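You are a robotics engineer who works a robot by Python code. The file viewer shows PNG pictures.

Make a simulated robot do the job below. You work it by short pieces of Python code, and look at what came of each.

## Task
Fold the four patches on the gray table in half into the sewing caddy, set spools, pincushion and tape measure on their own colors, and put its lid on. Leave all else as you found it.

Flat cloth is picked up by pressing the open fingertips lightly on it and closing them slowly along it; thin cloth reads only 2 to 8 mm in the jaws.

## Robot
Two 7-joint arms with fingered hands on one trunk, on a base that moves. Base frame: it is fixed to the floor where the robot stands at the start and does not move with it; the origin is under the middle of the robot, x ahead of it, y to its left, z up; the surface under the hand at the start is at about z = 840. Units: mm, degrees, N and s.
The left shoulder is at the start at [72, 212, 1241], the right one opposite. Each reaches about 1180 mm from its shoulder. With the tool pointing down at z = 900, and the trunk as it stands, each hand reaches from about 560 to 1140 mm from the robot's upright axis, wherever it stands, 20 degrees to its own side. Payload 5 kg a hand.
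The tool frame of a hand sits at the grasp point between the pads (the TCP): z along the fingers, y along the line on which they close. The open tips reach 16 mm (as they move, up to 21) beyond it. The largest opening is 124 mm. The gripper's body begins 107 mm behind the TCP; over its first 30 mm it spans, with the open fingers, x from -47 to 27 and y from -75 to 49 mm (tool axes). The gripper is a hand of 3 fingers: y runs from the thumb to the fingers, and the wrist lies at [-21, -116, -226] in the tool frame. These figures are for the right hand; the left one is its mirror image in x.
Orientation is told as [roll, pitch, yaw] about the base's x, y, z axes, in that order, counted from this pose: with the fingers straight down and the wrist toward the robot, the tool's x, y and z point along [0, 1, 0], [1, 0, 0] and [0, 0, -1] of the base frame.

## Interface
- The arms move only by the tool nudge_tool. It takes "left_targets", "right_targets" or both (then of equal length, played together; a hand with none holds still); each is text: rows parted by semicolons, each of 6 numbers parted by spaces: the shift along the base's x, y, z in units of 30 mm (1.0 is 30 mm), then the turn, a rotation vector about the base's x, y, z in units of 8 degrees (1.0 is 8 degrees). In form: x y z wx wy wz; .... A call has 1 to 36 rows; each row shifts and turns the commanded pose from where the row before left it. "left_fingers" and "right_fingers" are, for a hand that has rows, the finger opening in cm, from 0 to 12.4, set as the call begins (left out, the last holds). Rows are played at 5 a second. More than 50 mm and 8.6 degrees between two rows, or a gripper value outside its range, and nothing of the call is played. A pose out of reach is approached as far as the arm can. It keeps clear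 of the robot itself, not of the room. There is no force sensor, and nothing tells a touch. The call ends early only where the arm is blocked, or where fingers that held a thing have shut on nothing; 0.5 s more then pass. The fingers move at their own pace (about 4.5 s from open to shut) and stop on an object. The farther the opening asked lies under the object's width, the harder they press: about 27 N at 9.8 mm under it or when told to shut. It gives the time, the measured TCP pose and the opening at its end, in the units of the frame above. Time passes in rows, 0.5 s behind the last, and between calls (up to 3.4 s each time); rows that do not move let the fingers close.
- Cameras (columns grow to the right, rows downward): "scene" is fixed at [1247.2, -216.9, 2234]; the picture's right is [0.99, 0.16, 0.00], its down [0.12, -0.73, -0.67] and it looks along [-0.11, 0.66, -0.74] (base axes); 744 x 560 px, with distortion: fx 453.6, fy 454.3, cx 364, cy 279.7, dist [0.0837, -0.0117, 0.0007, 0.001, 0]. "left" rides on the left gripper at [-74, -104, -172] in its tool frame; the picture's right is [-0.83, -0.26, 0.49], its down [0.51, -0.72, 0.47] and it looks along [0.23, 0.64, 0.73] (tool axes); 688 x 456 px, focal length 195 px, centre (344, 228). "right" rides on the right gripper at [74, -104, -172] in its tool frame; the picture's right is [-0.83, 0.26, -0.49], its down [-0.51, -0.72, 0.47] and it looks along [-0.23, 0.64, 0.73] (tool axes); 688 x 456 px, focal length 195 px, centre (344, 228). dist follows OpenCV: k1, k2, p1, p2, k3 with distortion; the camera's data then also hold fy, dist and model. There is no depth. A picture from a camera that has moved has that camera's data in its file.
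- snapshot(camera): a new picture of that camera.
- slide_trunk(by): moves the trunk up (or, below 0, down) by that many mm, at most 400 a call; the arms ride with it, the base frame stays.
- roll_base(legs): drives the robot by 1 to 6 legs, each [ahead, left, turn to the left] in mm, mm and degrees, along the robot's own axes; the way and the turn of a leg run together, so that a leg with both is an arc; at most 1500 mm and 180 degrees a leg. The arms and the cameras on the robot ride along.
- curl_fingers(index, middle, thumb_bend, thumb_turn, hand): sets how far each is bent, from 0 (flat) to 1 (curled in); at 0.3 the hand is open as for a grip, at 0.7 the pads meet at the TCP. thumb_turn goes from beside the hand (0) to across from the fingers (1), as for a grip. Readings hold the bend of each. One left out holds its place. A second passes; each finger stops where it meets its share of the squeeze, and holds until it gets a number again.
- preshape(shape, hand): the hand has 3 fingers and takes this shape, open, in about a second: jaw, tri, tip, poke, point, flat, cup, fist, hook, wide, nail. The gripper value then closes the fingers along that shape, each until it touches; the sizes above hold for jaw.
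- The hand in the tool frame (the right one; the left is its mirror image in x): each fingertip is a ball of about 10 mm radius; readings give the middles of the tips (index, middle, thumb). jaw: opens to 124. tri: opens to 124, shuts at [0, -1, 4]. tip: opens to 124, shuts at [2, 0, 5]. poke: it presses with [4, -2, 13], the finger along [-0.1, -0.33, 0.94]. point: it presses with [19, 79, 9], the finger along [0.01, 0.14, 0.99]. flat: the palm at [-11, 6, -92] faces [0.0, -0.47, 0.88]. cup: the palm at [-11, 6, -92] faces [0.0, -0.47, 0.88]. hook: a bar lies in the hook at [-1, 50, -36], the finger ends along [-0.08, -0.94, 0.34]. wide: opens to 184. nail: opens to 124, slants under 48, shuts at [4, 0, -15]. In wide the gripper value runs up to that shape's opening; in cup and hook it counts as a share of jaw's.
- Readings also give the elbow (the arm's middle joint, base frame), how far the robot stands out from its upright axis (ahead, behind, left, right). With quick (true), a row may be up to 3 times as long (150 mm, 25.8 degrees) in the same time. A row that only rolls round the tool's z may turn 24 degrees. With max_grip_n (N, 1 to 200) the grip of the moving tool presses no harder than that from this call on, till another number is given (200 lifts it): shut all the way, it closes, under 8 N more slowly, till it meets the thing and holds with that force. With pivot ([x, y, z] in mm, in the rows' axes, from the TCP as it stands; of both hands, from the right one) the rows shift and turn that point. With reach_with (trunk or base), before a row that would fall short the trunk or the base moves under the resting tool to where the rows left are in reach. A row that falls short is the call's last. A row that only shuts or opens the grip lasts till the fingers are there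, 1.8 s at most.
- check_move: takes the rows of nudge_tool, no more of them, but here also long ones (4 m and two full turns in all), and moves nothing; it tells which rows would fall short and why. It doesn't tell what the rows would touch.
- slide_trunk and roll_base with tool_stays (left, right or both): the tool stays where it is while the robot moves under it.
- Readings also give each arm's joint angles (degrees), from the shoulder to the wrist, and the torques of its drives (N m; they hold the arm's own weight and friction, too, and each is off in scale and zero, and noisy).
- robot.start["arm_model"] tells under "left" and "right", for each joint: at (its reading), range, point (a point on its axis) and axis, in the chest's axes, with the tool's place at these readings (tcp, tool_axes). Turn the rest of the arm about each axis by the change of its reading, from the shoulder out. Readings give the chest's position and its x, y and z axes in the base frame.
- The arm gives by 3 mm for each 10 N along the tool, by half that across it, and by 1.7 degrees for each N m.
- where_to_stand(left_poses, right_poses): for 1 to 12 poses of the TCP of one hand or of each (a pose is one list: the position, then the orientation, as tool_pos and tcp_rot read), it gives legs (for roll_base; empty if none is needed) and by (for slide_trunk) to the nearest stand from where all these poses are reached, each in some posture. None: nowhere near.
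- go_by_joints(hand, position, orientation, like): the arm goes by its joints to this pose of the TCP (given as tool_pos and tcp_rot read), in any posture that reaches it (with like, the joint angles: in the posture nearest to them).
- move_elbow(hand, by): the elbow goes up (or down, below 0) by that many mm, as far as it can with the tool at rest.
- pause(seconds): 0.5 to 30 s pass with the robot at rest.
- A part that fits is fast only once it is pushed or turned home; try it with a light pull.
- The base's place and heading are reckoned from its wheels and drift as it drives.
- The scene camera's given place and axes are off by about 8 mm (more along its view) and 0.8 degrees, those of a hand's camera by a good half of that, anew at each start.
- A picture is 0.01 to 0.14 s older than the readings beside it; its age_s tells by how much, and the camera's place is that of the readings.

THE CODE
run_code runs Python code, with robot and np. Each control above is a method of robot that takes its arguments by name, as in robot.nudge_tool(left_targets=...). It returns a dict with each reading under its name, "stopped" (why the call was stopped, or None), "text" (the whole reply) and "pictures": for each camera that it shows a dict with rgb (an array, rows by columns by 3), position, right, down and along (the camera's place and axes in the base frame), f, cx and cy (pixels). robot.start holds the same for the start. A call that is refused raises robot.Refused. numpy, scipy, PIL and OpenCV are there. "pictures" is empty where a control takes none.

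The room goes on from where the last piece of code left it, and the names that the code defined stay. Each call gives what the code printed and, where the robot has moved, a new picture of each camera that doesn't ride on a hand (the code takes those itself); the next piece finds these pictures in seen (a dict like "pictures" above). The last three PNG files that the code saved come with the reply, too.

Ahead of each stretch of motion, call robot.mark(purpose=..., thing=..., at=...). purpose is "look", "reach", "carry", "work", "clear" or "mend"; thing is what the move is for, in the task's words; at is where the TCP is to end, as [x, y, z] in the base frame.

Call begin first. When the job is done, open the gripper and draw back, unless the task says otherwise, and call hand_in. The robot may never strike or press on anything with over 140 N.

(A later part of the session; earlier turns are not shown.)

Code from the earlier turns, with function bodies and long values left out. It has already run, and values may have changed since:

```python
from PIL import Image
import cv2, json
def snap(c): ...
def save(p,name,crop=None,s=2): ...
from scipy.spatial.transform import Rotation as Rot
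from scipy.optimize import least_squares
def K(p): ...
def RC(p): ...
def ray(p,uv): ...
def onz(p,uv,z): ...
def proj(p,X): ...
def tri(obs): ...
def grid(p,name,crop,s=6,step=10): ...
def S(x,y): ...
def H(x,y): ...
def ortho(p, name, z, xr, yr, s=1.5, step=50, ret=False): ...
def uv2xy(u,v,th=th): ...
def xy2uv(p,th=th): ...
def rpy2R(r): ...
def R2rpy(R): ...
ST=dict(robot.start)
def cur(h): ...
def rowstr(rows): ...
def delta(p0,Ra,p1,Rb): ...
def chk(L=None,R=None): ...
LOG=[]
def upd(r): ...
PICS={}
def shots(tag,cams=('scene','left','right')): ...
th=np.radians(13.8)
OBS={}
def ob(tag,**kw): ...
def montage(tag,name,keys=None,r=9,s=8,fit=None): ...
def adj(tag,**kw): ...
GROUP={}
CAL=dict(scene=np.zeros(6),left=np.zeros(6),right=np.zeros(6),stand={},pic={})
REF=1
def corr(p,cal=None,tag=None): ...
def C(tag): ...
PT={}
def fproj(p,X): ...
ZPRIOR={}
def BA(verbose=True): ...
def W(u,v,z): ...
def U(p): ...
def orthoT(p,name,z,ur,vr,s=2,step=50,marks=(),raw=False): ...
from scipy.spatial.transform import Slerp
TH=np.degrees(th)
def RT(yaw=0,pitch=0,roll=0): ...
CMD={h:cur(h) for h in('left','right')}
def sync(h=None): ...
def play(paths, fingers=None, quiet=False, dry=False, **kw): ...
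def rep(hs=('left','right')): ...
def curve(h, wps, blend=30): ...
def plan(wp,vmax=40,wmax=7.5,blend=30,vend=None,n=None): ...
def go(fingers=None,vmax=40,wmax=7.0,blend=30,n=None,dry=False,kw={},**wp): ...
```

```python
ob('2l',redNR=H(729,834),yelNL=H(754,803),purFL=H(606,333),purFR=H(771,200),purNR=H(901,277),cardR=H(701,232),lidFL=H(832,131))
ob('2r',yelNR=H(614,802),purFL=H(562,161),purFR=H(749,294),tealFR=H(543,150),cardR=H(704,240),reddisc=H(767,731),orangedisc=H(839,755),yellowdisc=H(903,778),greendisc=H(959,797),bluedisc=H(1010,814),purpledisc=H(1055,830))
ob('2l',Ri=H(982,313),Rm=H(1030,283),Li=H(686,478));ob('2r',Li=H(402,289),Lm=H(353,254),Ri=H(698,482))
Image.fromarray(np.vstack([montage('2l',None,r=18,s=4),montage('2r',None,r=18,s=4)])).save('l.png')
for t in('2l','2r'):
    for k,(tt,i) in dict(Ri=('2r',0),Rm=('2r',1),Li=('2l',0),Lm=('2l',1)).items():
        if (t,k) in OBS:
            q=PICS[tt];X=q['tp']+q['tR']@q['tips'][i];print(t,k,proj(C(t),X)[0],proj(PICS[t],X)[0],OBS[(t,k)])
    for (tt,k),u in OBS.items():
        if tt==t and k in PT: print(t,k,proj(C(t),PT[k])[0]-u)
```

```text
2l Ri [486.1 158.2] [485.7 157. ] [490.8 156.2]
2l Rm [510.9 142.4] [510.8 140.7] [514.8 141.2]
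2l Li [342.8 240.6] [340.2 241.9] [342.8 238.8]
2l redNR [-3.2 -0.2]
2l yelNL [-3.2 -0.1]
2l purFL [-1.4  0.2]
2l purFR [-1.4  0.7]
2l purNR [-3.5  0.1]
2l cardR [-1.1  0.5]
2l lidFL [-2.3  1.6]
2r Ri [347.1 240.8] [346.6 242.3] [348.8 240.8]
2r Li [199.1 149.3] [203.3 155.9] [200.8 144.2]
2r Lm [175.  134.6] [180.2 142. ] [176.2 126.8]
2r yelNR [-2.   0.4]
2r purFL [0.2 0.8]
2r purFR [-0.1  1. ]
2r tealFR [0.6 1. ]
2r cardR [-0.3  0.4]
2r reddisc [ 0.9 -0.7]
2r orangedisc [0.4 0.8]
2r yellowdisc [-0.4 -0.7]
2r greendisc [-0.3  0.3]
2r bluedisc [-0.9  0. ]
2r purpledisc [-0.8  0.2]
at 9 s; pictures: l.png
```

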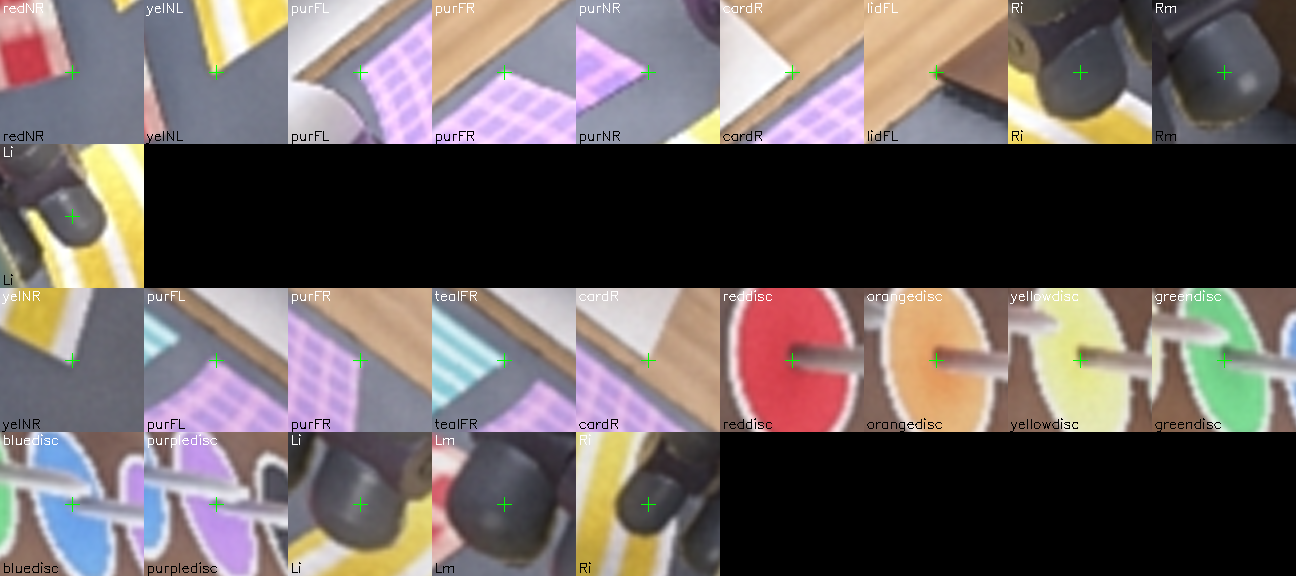

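```python
TIP={}
for t in('2l','2r'):
    for k,(tt,i) in dict(Ri=('2r',0),Rm=('2r',1),Li=('2l',0),Lm=('2l',1)).items():
        if (t,k) in OBS: TIP[(t,tt,i)]=OBS.pop((t,k))
TIP[('2l','2r',0)]+=np.array([0.5,1]);TIP[('2l','2r',1)]+=np.array([0,1]);TIP[('2l','2l',0)]+=np.array([1.3,.7]);TIP[('2r','2l',1)]+=np.array([0,1]);TIP[('2r','2r',0)]+=np.array([0,.2])
def BA(verbose=False,only=None):
    names=sorted(set(k for t,k in OBS));cnt={k:sum(1 for t,kk in OBS if kk==k) for k in names}
    names=[k for k in names if cnt[k]>1 or k in GROUP]
    tags=sorted(set(t for t,k in OBS)|set(k[0] for k in TIP)|set(k[1] for k in TIP));htags=[t for t in tags if PICS[t]['cam']!='scene']
    stands=sorted(set(PICS[t]['stand'] for t in htags)-{REF});groups=sorted(set(GROUP[k] for k in names if k in GROUP))
    X0=[]
    for k in names:
        o=[(C(t),OBS[(t,k)]) for t in tags if (t,k) in OBS]
        X0.append(PT[k] if k in PT else tri(o)[0] if len(o)>1 else onz(*o[0],825))
    X0=np.array(X0);gi=np.array([(i,groups.index(GROUP[k])) for i,k in enumerate(names) if k in GROUP])
    g0=[X0[gi[gi[:,1]==j,0],2].mean() for j in range(len(groups))]
    x0=np.r_[CAL['scene'],CAL['left'],CAL['right'],np.array([CAL['stand'].get(s,np.zeros(3)) for s in stands]).ravel(),np.array([CAL['pic'].get(t,np.zeros(6)) for t in htags]).ravel(),g0,X0.ravel()]
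    idx={t:[i for i,k in enumerate(names) if (t,k) in OBS] for t in tags};UU={t:np.array([OBS[(t,names[i])] for i in idx[t]]) for t in tags}
    def un(x):
        cal=dict(scene=x[:6],left=x[6:12],right=x[12:18],stand={},pic={});n=18
        for s in stands: cal['stand'][s]=x[n:n+3];n+=3
        for t in htags: cal['pic'][t]=x[n:n+6];n+=6
        g=x[n:n+len(groups)];n+=len(groups)
        return cal,g,x[n:].reshape(-1,3)
    def tipres(cal,cs):
        r=[]
        for (t,tt,i),u in TIP.items():
            q=PICS[tt];e=cal['pic'][tt];X=q['tp']+e[:3]+q['tR']@q['tips'][i]
            if q['stand'] in cal['stand']:
                s=cal['stand'][q['stand']];c0=np.array([0,300,0.]);X=c0+Rot.from_euler('z',s[2],degrees=True).apply(X-c0)+np.r_[s[:2],0]
            r.append(fproj(cs[t],X[None])[0]-u)
        return np.array(r)
    def f(x):
        cal,g,X=un(x);r=[];cs={t:corr(PICS[t],cal,t) for t in tags}
        for t in tags:
            if idx[t]:
                e=((fproj(cs[t],X[idx[t]])-UU[t])/0.5).ravel()
                r.append(np.sign(e)*np.sqrt(2*4*(np.sqrt(1+e*e/4)-1)))
        r.append(tipres(cal,cs).ravel()/1.0)
        r+=[cal['scene']/[7,7,10,.6,.6,.6],cal['left']/[3,3,4,.4,.4,.4],cal['right']/[3,3,4,.4,.4,.4]]
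        for s in stands:r.append(cal['stand'][s]/[15,15,1])
        for t in htags:r.append(cal['pic'][t]/[2.5,2.5,2.5,.25,.25,.25])
        r.append((X[gi[:,0],2]-g[gi[:,1]])/0.5)
        r.append(np.array([(g[groups.index(k)]-v[0])/v[1] for k,v in ZPRIOR.items()]))
        return np.concatenate(r)
    s=least_squares(f,x0,x_scale='jac',max_nfev=12)
    cal,g,X=un(s.x);CAL.update(cal)
    for k,x in zip(names,X):PT[k]=x
    cov=np.linalg.inv(s.jac.T@s.jac);sd=un(np.sqrt(np.diag(cov)))
    with np.printoptions(precision=2):
        print('cost',s.cost,len(s.fun)-len(x0));print({k:cal[k] for k in('scene','left','right','stand')});print({k:float(v) for k,v in zip(groups,np.round(g,1))},sd[1])
        for t in tags:
            if idx[t] and(only is None or t in only):
                e=fproj(C(t),X[idx[t]])-UU[t];print(t,'rms %.2f'%np.sqrt((e**2).mean()),'pose err uvz',U(cal['pic'][t][:3]) if t in htags else '',cal['pic'].get(t,np.zeros(6))[3:],[(names[i],np.round(ee,1).tolist()) for i,ee in zip(idx[t],e) if abs(ee).max()>1.2])
    print('tips',np.round(tipres(cal,{t:C(t) for t in tags}),1).tolist())
    if verbose:
        for k in names:print(k,U(PT[k]))
BA()
for t,n in(('2l','l.png'),('2r','r.png')): orthoT(C(t),n,PT['yelNL'][2],(560,860),(500,850),2.5,marks=[U(cur(h)[0]+CAL['pic']['2'+h[0]][:3]) for h in('left','right')])
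```

```text
cost 55.81245111198733 189
{'scene': array([-6.84,  2.06, -0.33,  0.61, -0.71, -0.42]), 'left': array([-4.04,  1.15, -3.95,  0.6 , -0.  ,  0.26]), 'right': array([-1.78,  2.07,  7.26,  0.2 ,  0.21,  0.58]), 'stand': {0: array([-3.04, -3.63, -0.23])}}
{'board': 809.8, 'cloth': 800.2, 'disc': 814.9, 'lid': 807.6, 'rim': 855.6, 'sptop': 852.3, 'table': 796.5} [2.57 2.5  2.46 2.52 2.49 2.4  4.44]
0l rms 0.27 pose err uvz [-0.08  0.8   1.17] [-0.12 -0.02 -0.09] []
0r rms 0.34 pose err uvz [-0.02 -0.87 -0.1 ] [-0.11  0.16  0.05] []
1l rms 0.24 pose err uvz [-0.21  0.17  0.74] [-0.1   0.05  0.06] []
1r rms 0.29 pose err uvz [ 0.42 -0.69 -1.75] [ 0.03 -0.01  0.13] []
1s rms 0.36 pose err uvz  [0. 0. 0.] [('boxFR', [-1.5, 0.2]), ('lidNL', [1.3, -0.4])]
2l rms 0.19 pose err uvz [1.08 1.17 1.94] [0.08 0.15 0.16] []
2r rms 0.18 pose err uvz [-0.29 -0.43 -1.83] [-0.06 -0.04 -0.01] []
tips [[-0.7, 0.6], [0.8, -0.2], [-0.5, -0.8], [0.1, -0.6], [-0.4, -0.3], [-0.2, 1.1]]
at 9 s; pictures: l.png, r.png
```

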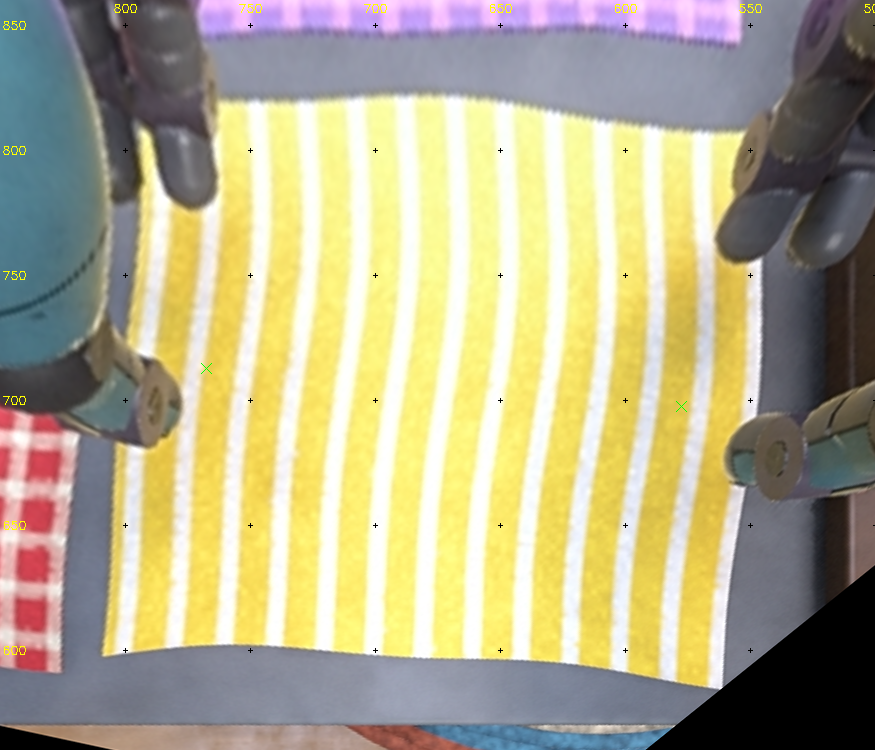

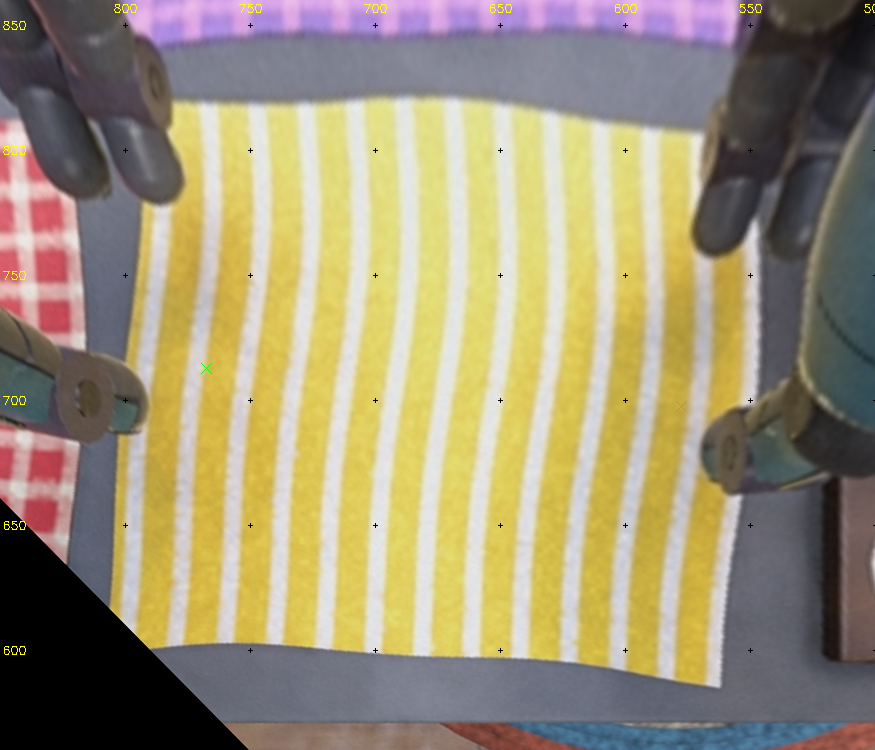

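```python
RC_=RT(-4,-1.5)
robot.mark(purpose='reach',thing='yellow patch',at=W(698,579,816).tolist())
r=go(left=[(W(709.5,767,817),RC_)],right=[(W(698,579,821),RC_)],vmax=15)
def step(dz,n=1,du=0,dv=0,fingers=None,**kw):
    if not isinstance(dz,dict): dz=dict(left=dz,right=dz)
    return play({h:[(CMD[h][0]+W(du,dv,d)*(i+1)/n,CMD[h][1]) for i in range(n)] for h,d in dz.items()},fingers,**kw)
r=step(-3)
```

```text
left t 10.8 uvz [710.5 765.6 817.4] err [ 1.  -1.4  0.4] rot [0.1 0.2 0.1] w 50.0 tips [[-7.8, 34.7, 5.4], [14.5, 34.5, 5.2], [0.1, -35.8, 3.5]] tipz [812.8 813.  813.1] 
   tq [29.95, 2.29, 3.17, 15.73, -0.4, 0.72, 0.2] q [49.5, 17.1, -24.8, 111.9, 10.4, -88.9, 25.5]
right t 10.8 uvz [698.1 578.6 821.6] err [ 0.1 -0.4  0.6] rot [-0.1  0.2 -0. ] w 50.0 tips [[8.1, 35.1, 5.1], [-16.0, 35.5, 3.7], [0.2, -35.9, 2.4]] tipz [817.3 818.7 818.4] 
   tq [29.48, -1.22, 4.59, 11.33, -0.69, 1.16, 0.01] q [48.1, 12.8, -24.8, 113.7, 1.5, -93.9, 30.8]
left t 11.2 uvz [710.  765.5 816.9] err [ 0.5 -1.5  2.9] rot [0.1 0.2 0.1] w 50.0 tips [[-7.8, 34.7, 5.4], [14.5, 34.5, 5.2], [0.1, -35.8, 3.5]] tipz [812.3 812.5 812.6] 
   tq [26.55, 1.96, 2.2, 13.49, -0.04, 0.4, 0.1] q [49.5, 17.1, -24.8, 111.8, 10.4, -88.9, 25.5]
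right t 11.2 uvz [697.6 578.5 821.4] err [-0.4 -0.5  3.4] rot [-0.   0.2 -0. ] w 50.8 tips [[8.1, 35.1, 5.1], [-16.0, 35.5, 3.7], [0.2, -35.9, 2.4]] tipz [817.1 818.5 818.2] 
   tq [26.05, -0.78, 4.1, 9.2, -0.44, 0.85, -0.08] q [48.0, 12.8, -24.8, 113.6, 1.5, -93.8, 30.8]
at 11 s; pictures: scene
```

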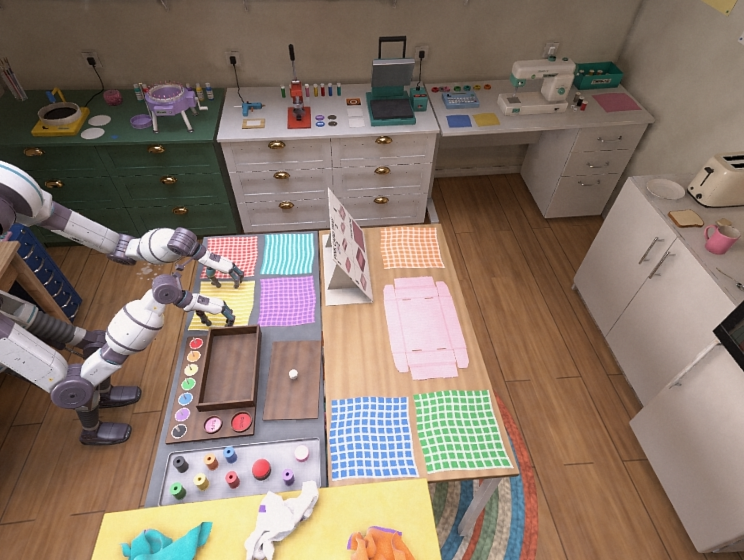

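```python
shots('3',('left','right'))
robot.mark(purpose='work',thing='yellow patch',at=cur('right')[0].tolist())
r=step(0,n=10,fingers=dict(left=0,right=0))
shots('4')
def pair(a,b,name,crop=(0,60,688,420),s=2):
    f=lambda t:np.asarray(PICS[t]['rgb']).astype(np.uint8)[crop[1]:crop[3],crop[0]:crop[2]]
    save(np.vstack([f(a),f(b)]),name,s=s)
pair('3l','4l','l.png');pair('3r','4r','r.png')
```

```text
STOPPED stopped in row 1 (left hand): the held thing left the tool; the commanded pose is now the measured one
clock: 14.8
left_tool_pos: [506.3, 912.2, 817.4]
left_tcp_rot: [0.0, -1.2, 10.0]
left_width: 0.0
left_shape: jaw
left_bend: [0.7, 0.71, 0.7, 1.0]
left_fingertips: [[-8.7, 3.4, 4.7], [16.3, 2.3, 4.5], [0.4, -12.5, 5.1]]
left_joint angles: [49.5, 17.1, -24.8, 111.9, 10.4, -89.1, 25.6]
left_joint torques: [29.09, 2.63, 3.59, 14.25, -0.63, 0.81, 0.14]
left_elbow: [17.1, 1034.8, 826.0]
right_tool_pos: [539.2, 728.6, 823.5]
right_tcp_rot: [0.0, -1.3, 9.8]
right_width: 0.0
right_shape: jaw
right_bend: [0.7, 0.72, 0.7, 1.0]
right_fingertips: [[9.1, 3.6, 4.3], [-15.2, -0.9, 3.1], [-1.1, -12.6, 4.4]]
right_joint angles: [48.1, 12.7, -24.8, 113.8, 1.5, -94.1, 30.8]
right_joint torques: [27.32, -0.06, 5.17, 10.29, -0.91, 0.85, 0.01]
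right_elbow: [164.9, 412.9, 813.1]
left joints allow a turn about the tool's z of: [220.0, -40.0]
right joints allow a turn about the tool's z of: [40.0, -240.0]
trunk travel left (down, up): [-434.0, 129.0]
robot x, y, heading: [-167.1, 641.7, 14.2]
stands out: [780.0, 260.0, 420.0, 380.0]
chest position: [-119.1, 653.2, 1249.2]
chest axes: [[0.8637, 0.2164, -0.4553], [-0.243, 0.97, 0.0], [0.4416, 0.1106, 0.8904]]
stopped in row 1 (left hand): the held thing left the tool; the commanded pose is now the measured one
at 15 s; pictures: scene, l.png, r.png
```

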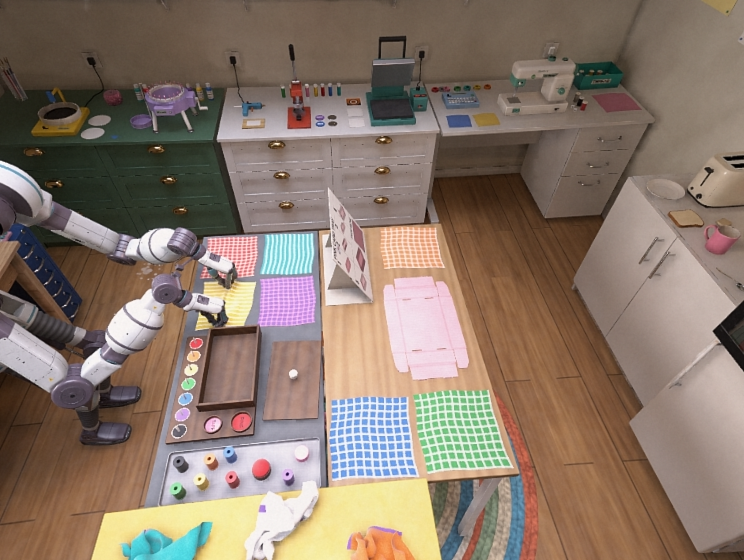

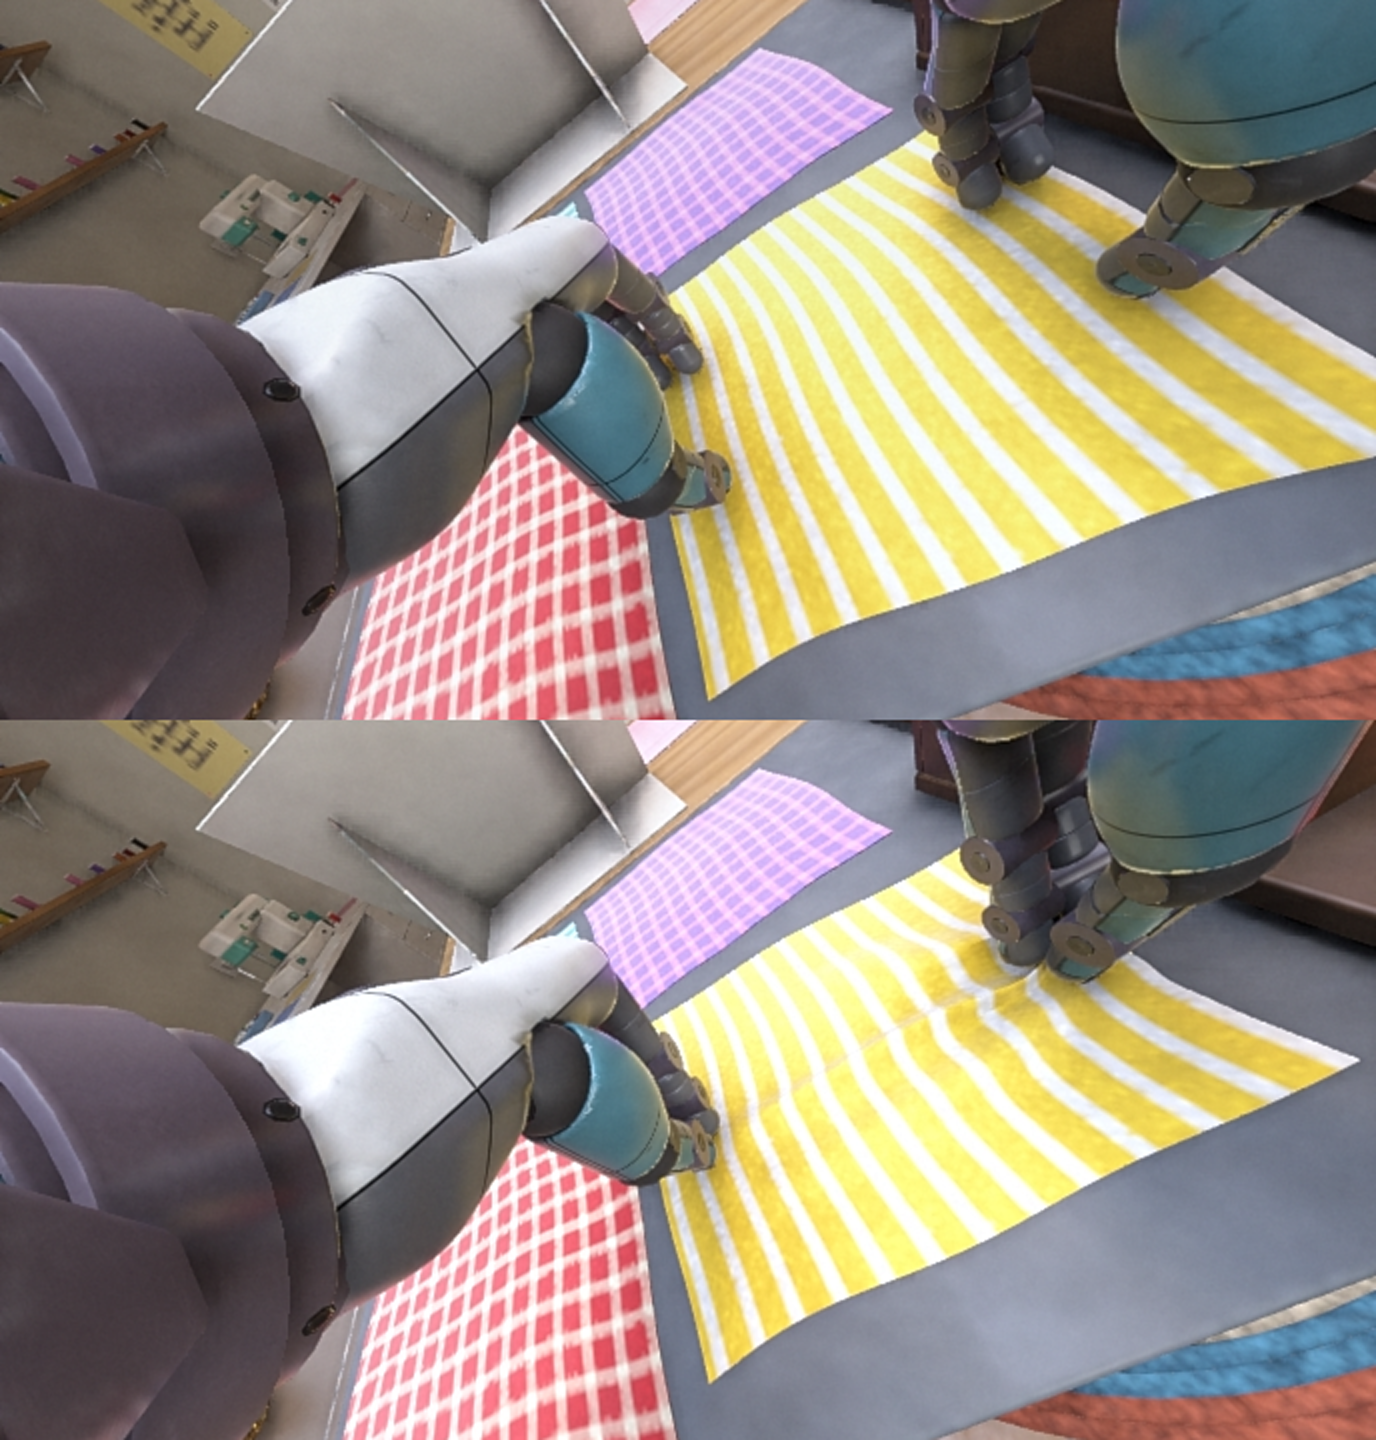

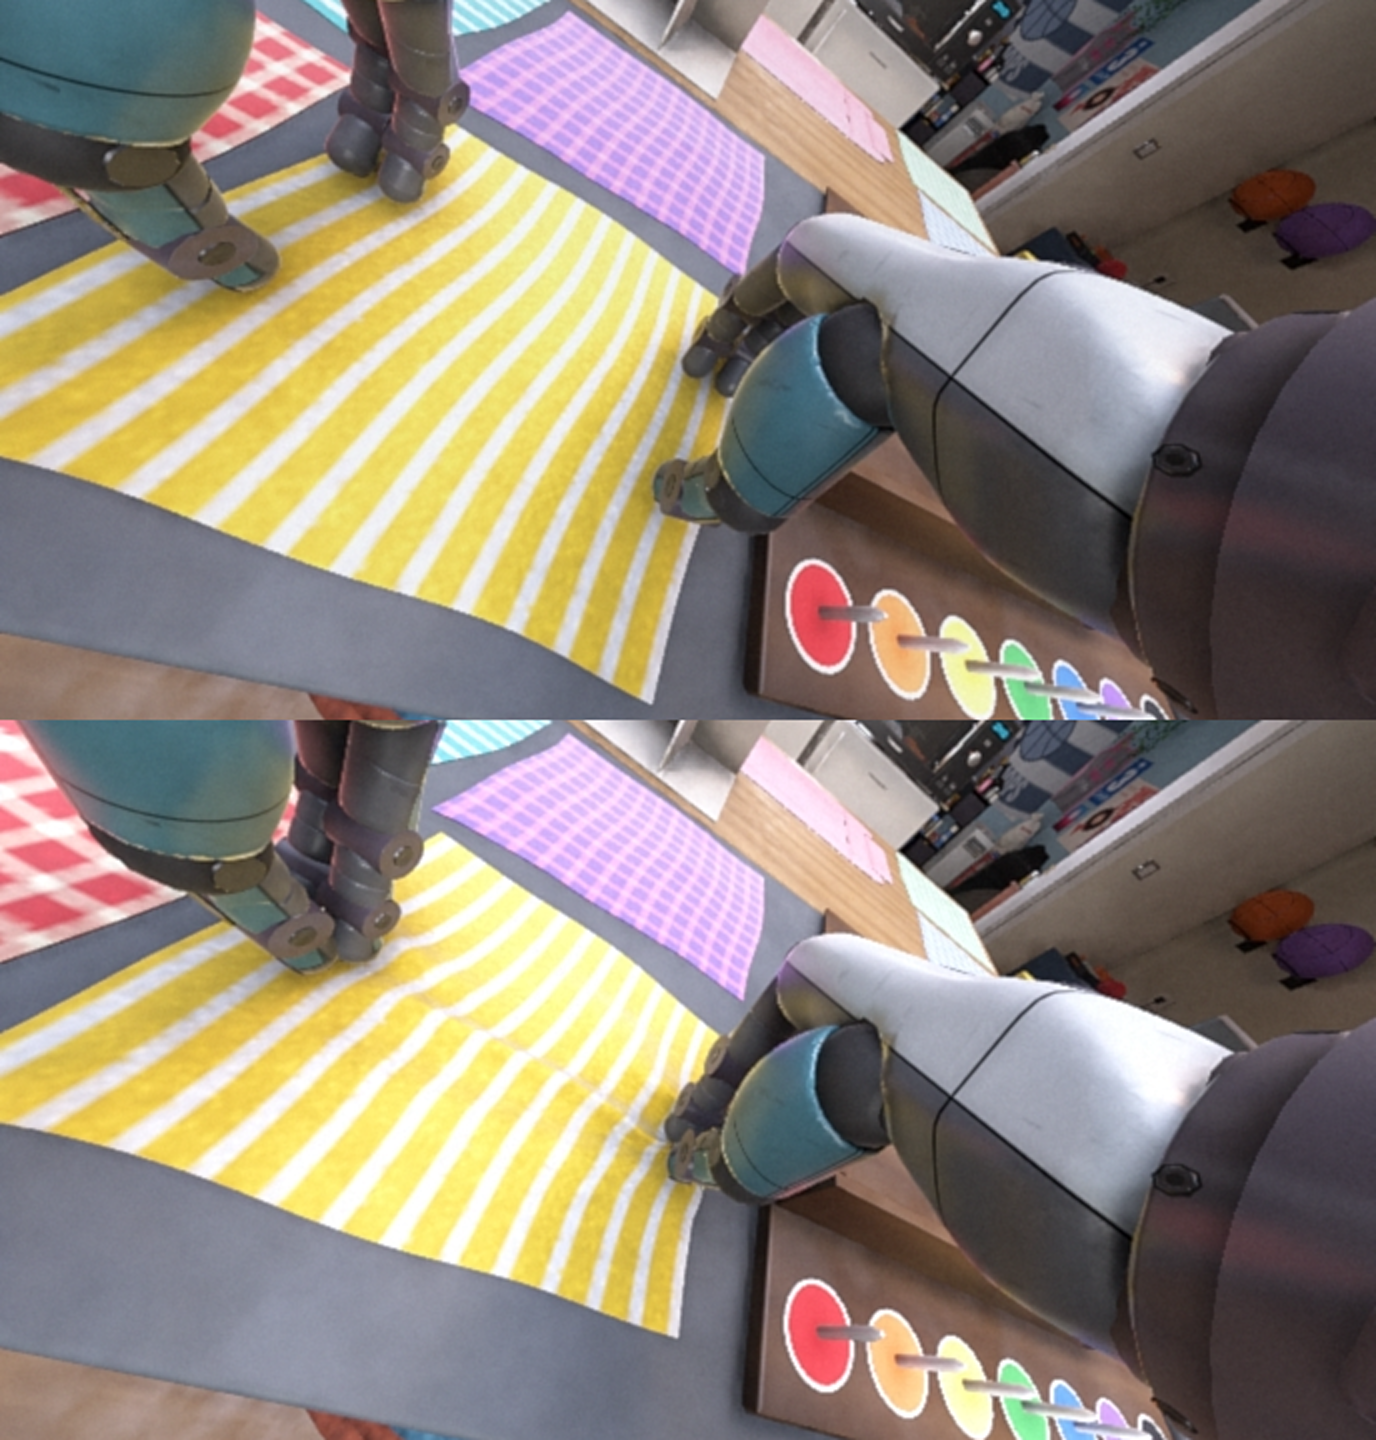

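```python
CAL['pic']['4l']=CAL['pic']['2l'];CAL['pic']['4r']=CAL['pic']['2r'];CAL['pic']['3l']=CAL['pic']['2l'];CAL['pic']['3r']=CAL['pic']['2r']
a=orthoT(C('4l'),None,801,(560,860),(500,850),2.2);b=orthoT(C('4r'),None,801,(560,860),(500,850),2.2)
Image.fromarray(np.hstack([a,b])).save('s.png')
save(PICS['4l'],'l.png',(440,110,600,230),8);save(PICS['4r'],'r.png',(90,110,250,230),8)
```

```text
at 15 s; pictures: s.png, l.png, r.png
```

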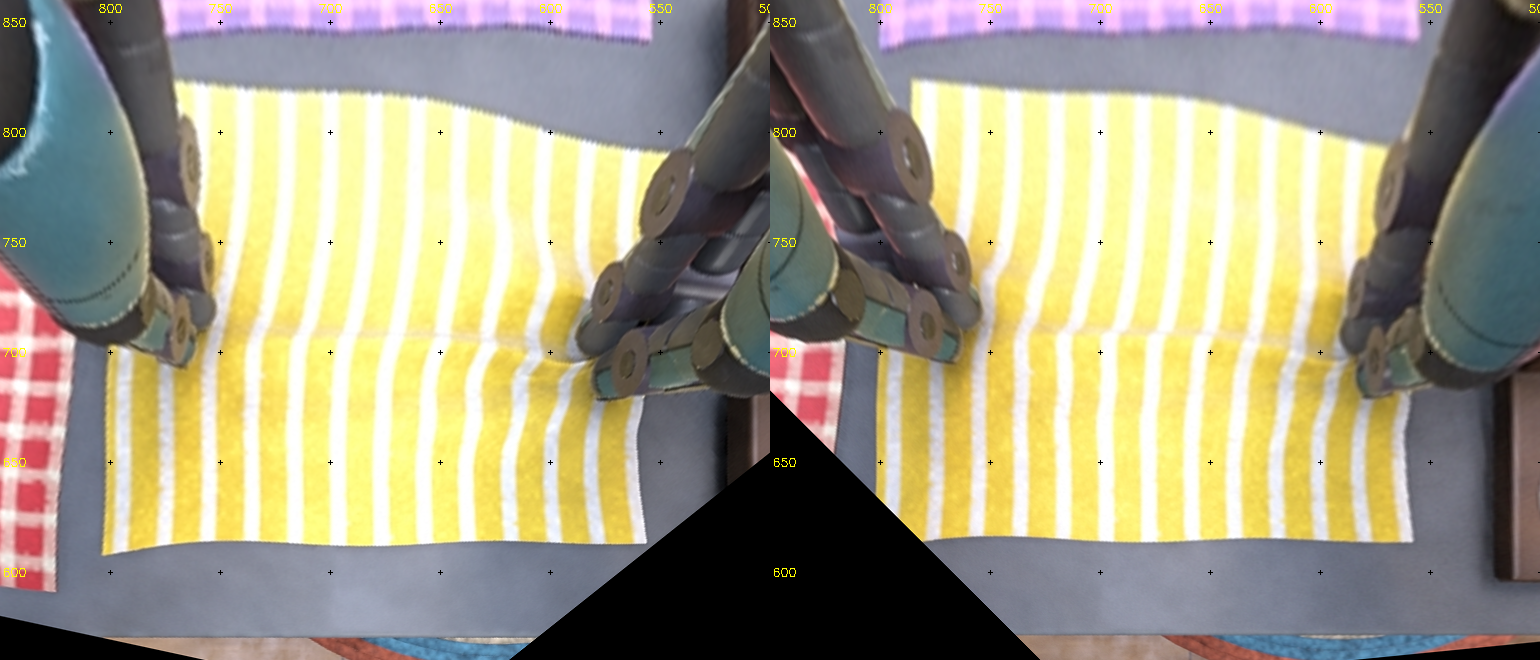

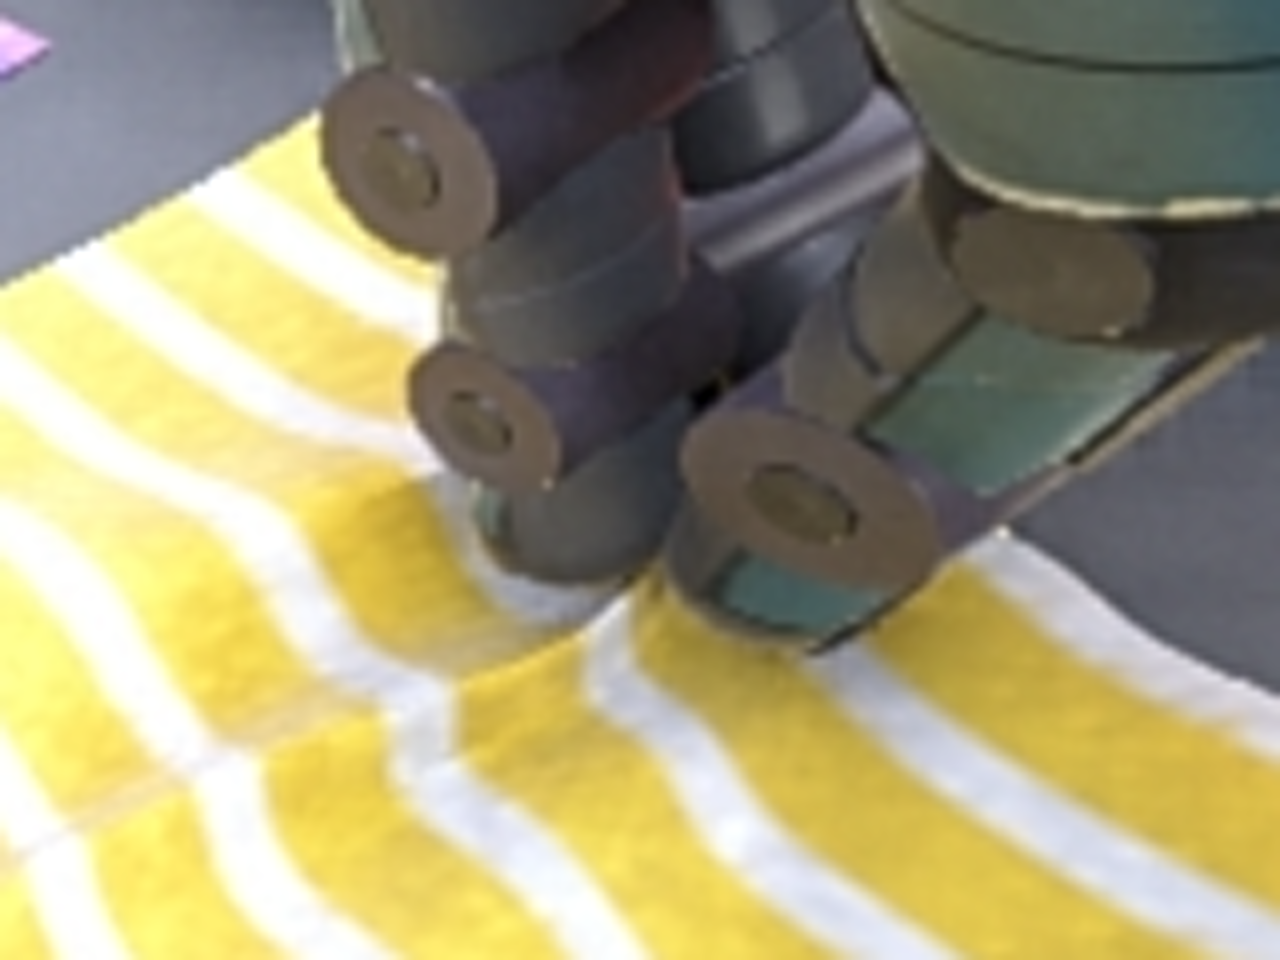

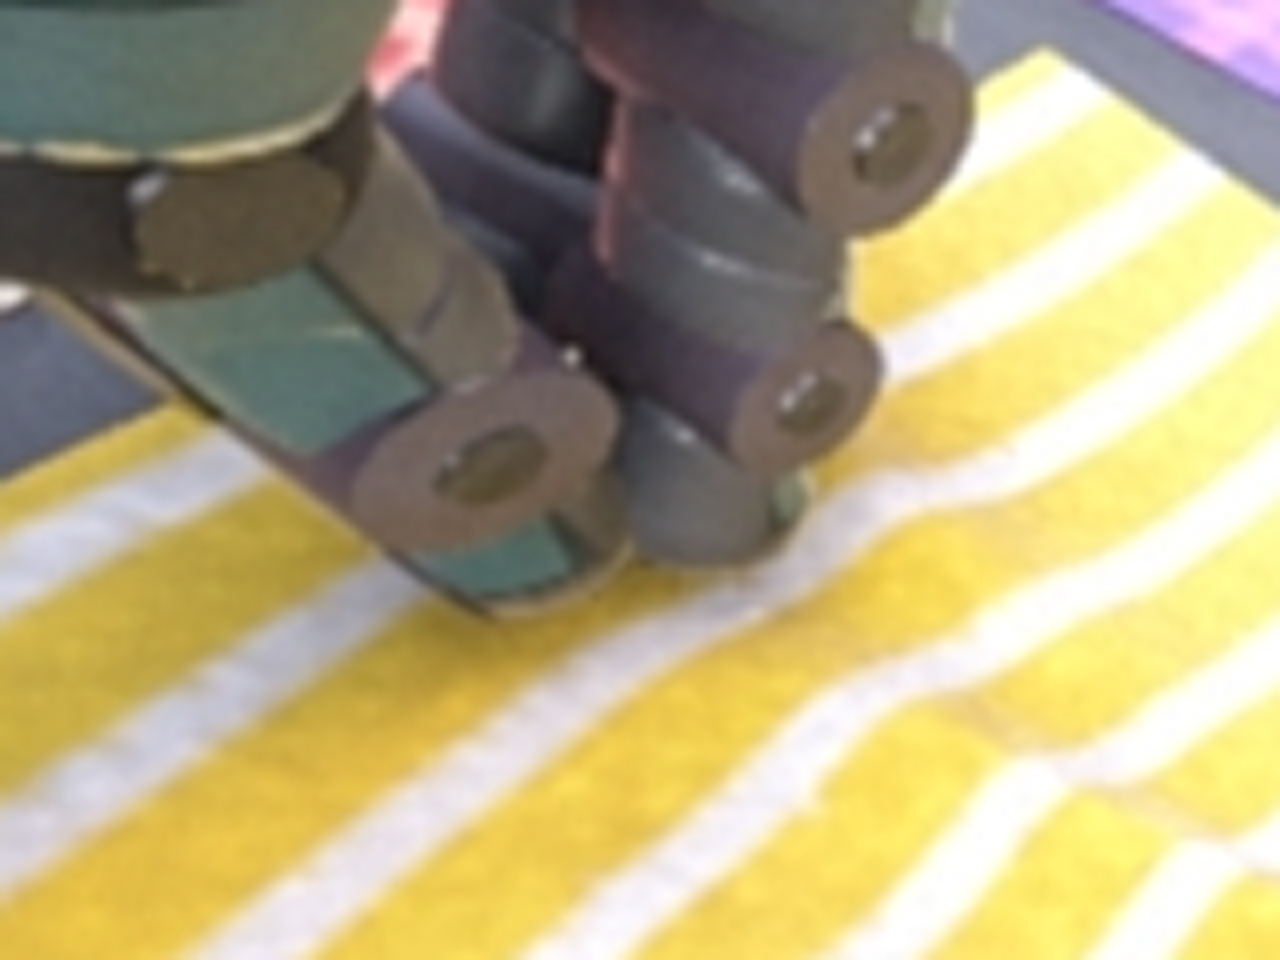

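```python
robot.mark(purpose='carry',thing='yellow patch',at=(cur('right')[0]+[0,0,30]).tolist())
r=step(30,n=4)
shots('5');pair('5l','5r','l.png')
```

```text
left t 16.5 uvz [710.2 765.5 845.7] err [ 0.9  0.4 -1.7] rot [ 0.1 -0.2  0. ] w 0.0 tips [[-9.2, 5.8, 4.8], [16.3, 6.4, 4.7], [1.8, -6.9, 3.1]] tipz [841.  841.2 842.4] 
   tq [31.71, 1.75, 2.99, 15.25, -0.32, 0.64, 0.23] q [51.4, 16.8, -24.3, 113.5, 11.2, -92.3, 25.3]
right t 16.5 uvz [697.8 578.7 851.4] err [ 0.3 -0.3 -2.1] rot [-0.1 -0.1 -0. ] w 0.0 tips [[9.1, 3.6, 4.3], [-15.2, -0.9, 3.1], [-0.8, -13.3, 5.0]] tipz [847.2 848.3 846.1] 
   tq [31.36, -1.87, 3.96, 10.8, -0.69, 0.99, -0.17] q [50.1, 12.2, -24.2, 115.3, 2.1, -97.4, 30.1]
at 17 s; pictures: scene, l.png
```

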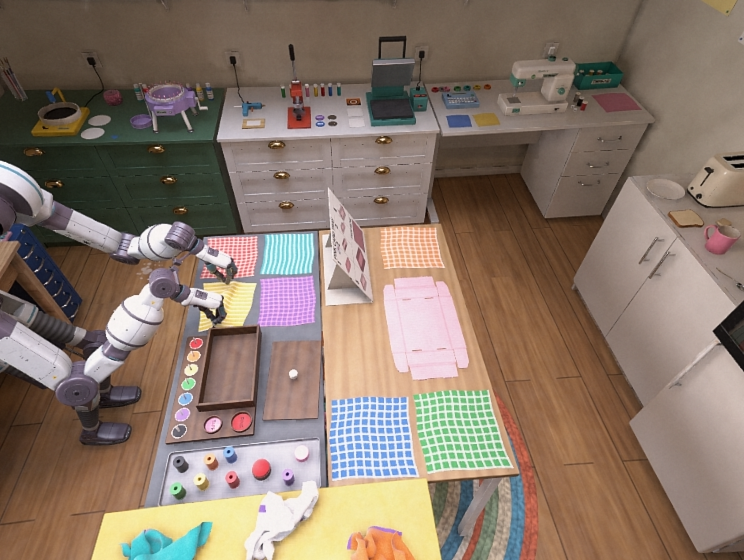

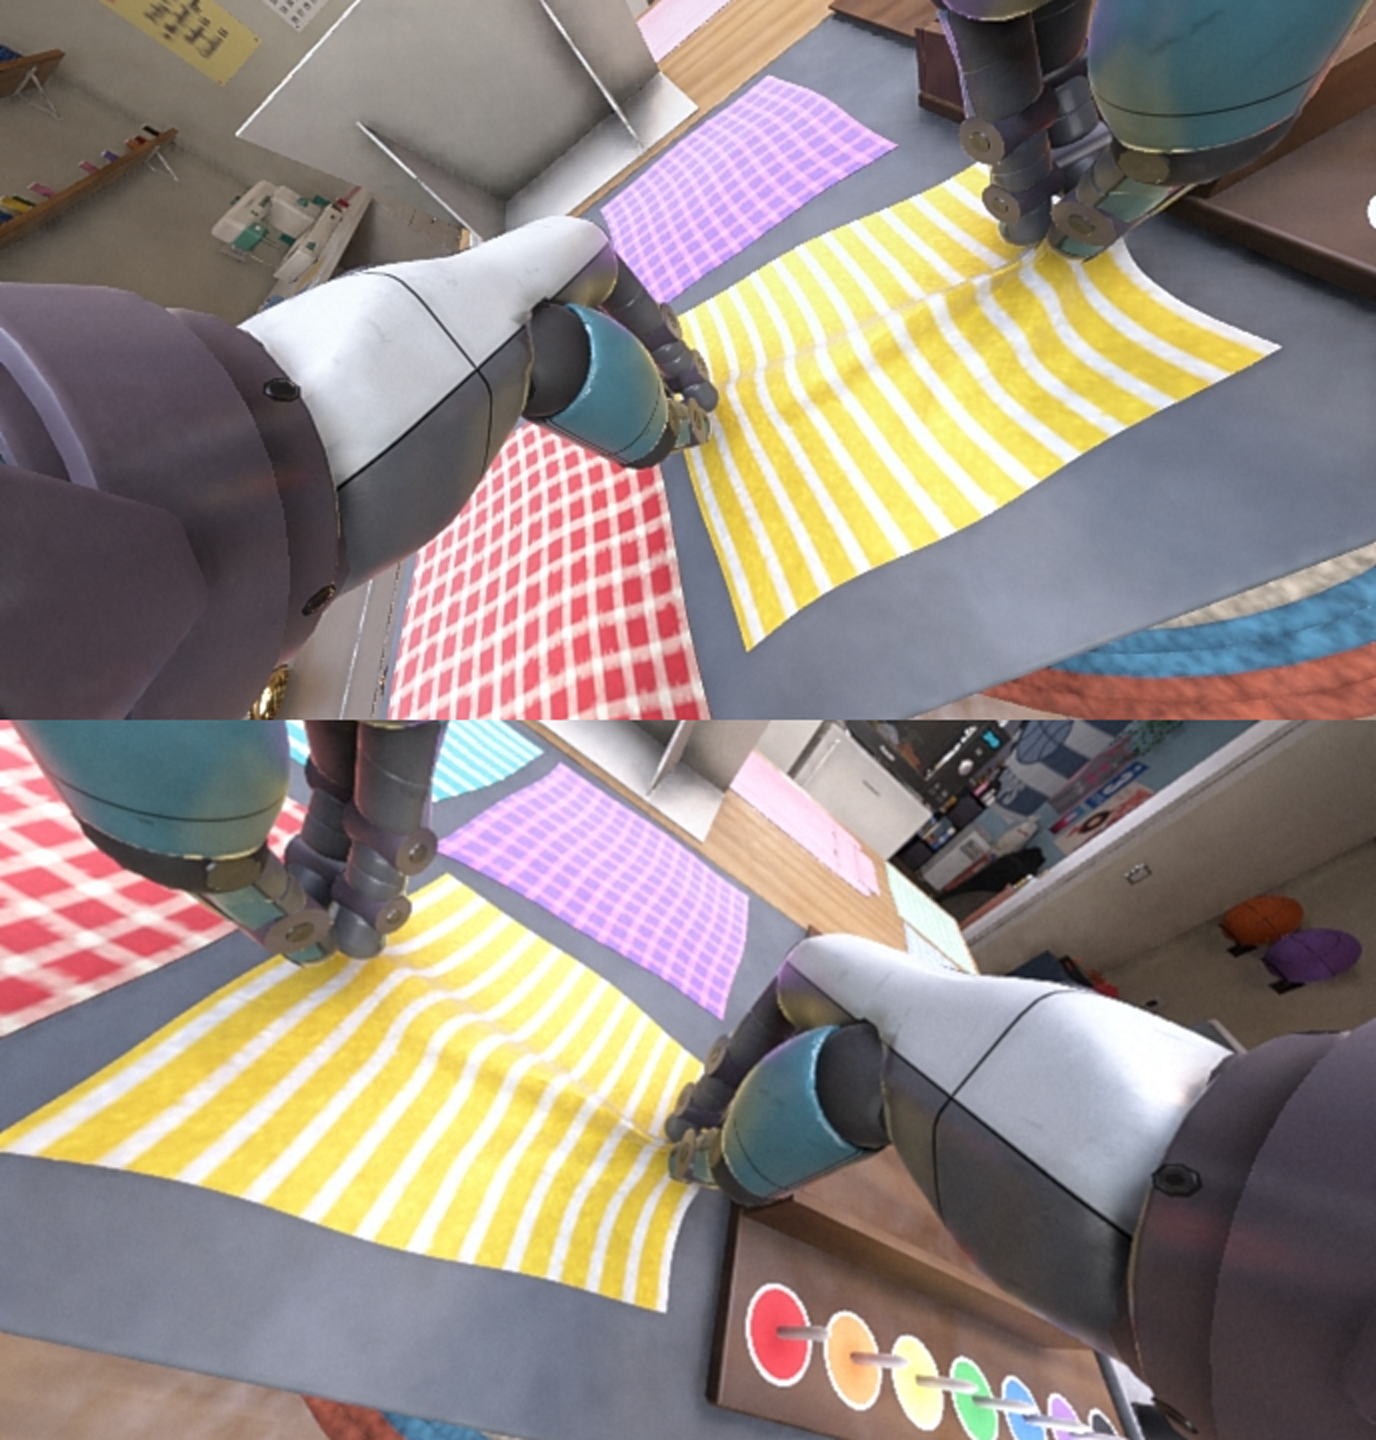

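```python
CAL['pic']['5l']=CAL['pic']['2l'];CAL['pic']['5r']=CAL['pic']['2r']
a=orthoT(C('5l'),None,801,(560,860),(500,850),2.2);b=orthoT(C('5r'),None,801,(560,860),(500,850),2.2)
Image.fromarray(np.hstack([a,b])).save('s.png')
```

```text
at 17 s; pictures: s.png
```

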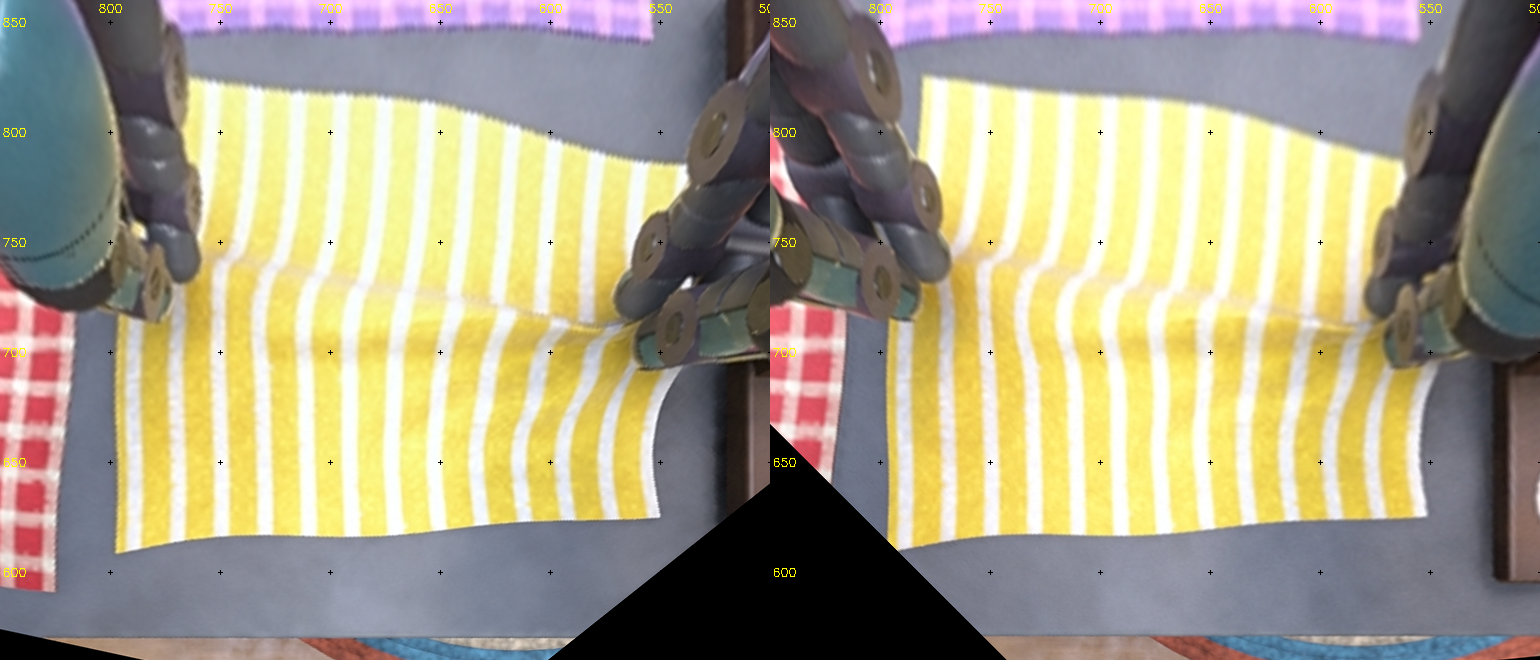

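```python
robot.mark(purpose='mend',thing='yellow patch',at=W(721,757,813).tolist())
p0,Ra=CMD['left'];Rb=RT(-4,0.7)
L=[(p0+(W(720,758,838)-p0)*(i+1)/9,Slerp([0,1],Rot.from_matrix([Ra,Rb]))((i+1)/9).as_matrix()) for i in range(9)]
L+=[(W(720,758,z),Rb) for z in(836,830,824,819,816,814,813)]
r=play({'left':L},dict(left=60))
shots('6',('left','right'));save(PICS['6r'],'r.png',(40,70,280,250),5)
```

```text
left t 20.3 uvz [721.  757.9 815.6] err [ 1.  -0.1  2.6] rot [ 0.2 -0.5  0.2] w 59.8 tips [[-8.9, 39.3, 3.3], [16.4, 39.0, 4.0], [-0.6, -41.1, 4.5]] tipz [812.1 811.5 811.2] 
   tq [25.98, 2.49, 1.29, 12.22, 0.26, -0.26, 0.13] q [51.3, 15.8, -25.2, 109.3, 10.6, -89.9, 25.1]
at 20 s; pictures: scene, r.png
```

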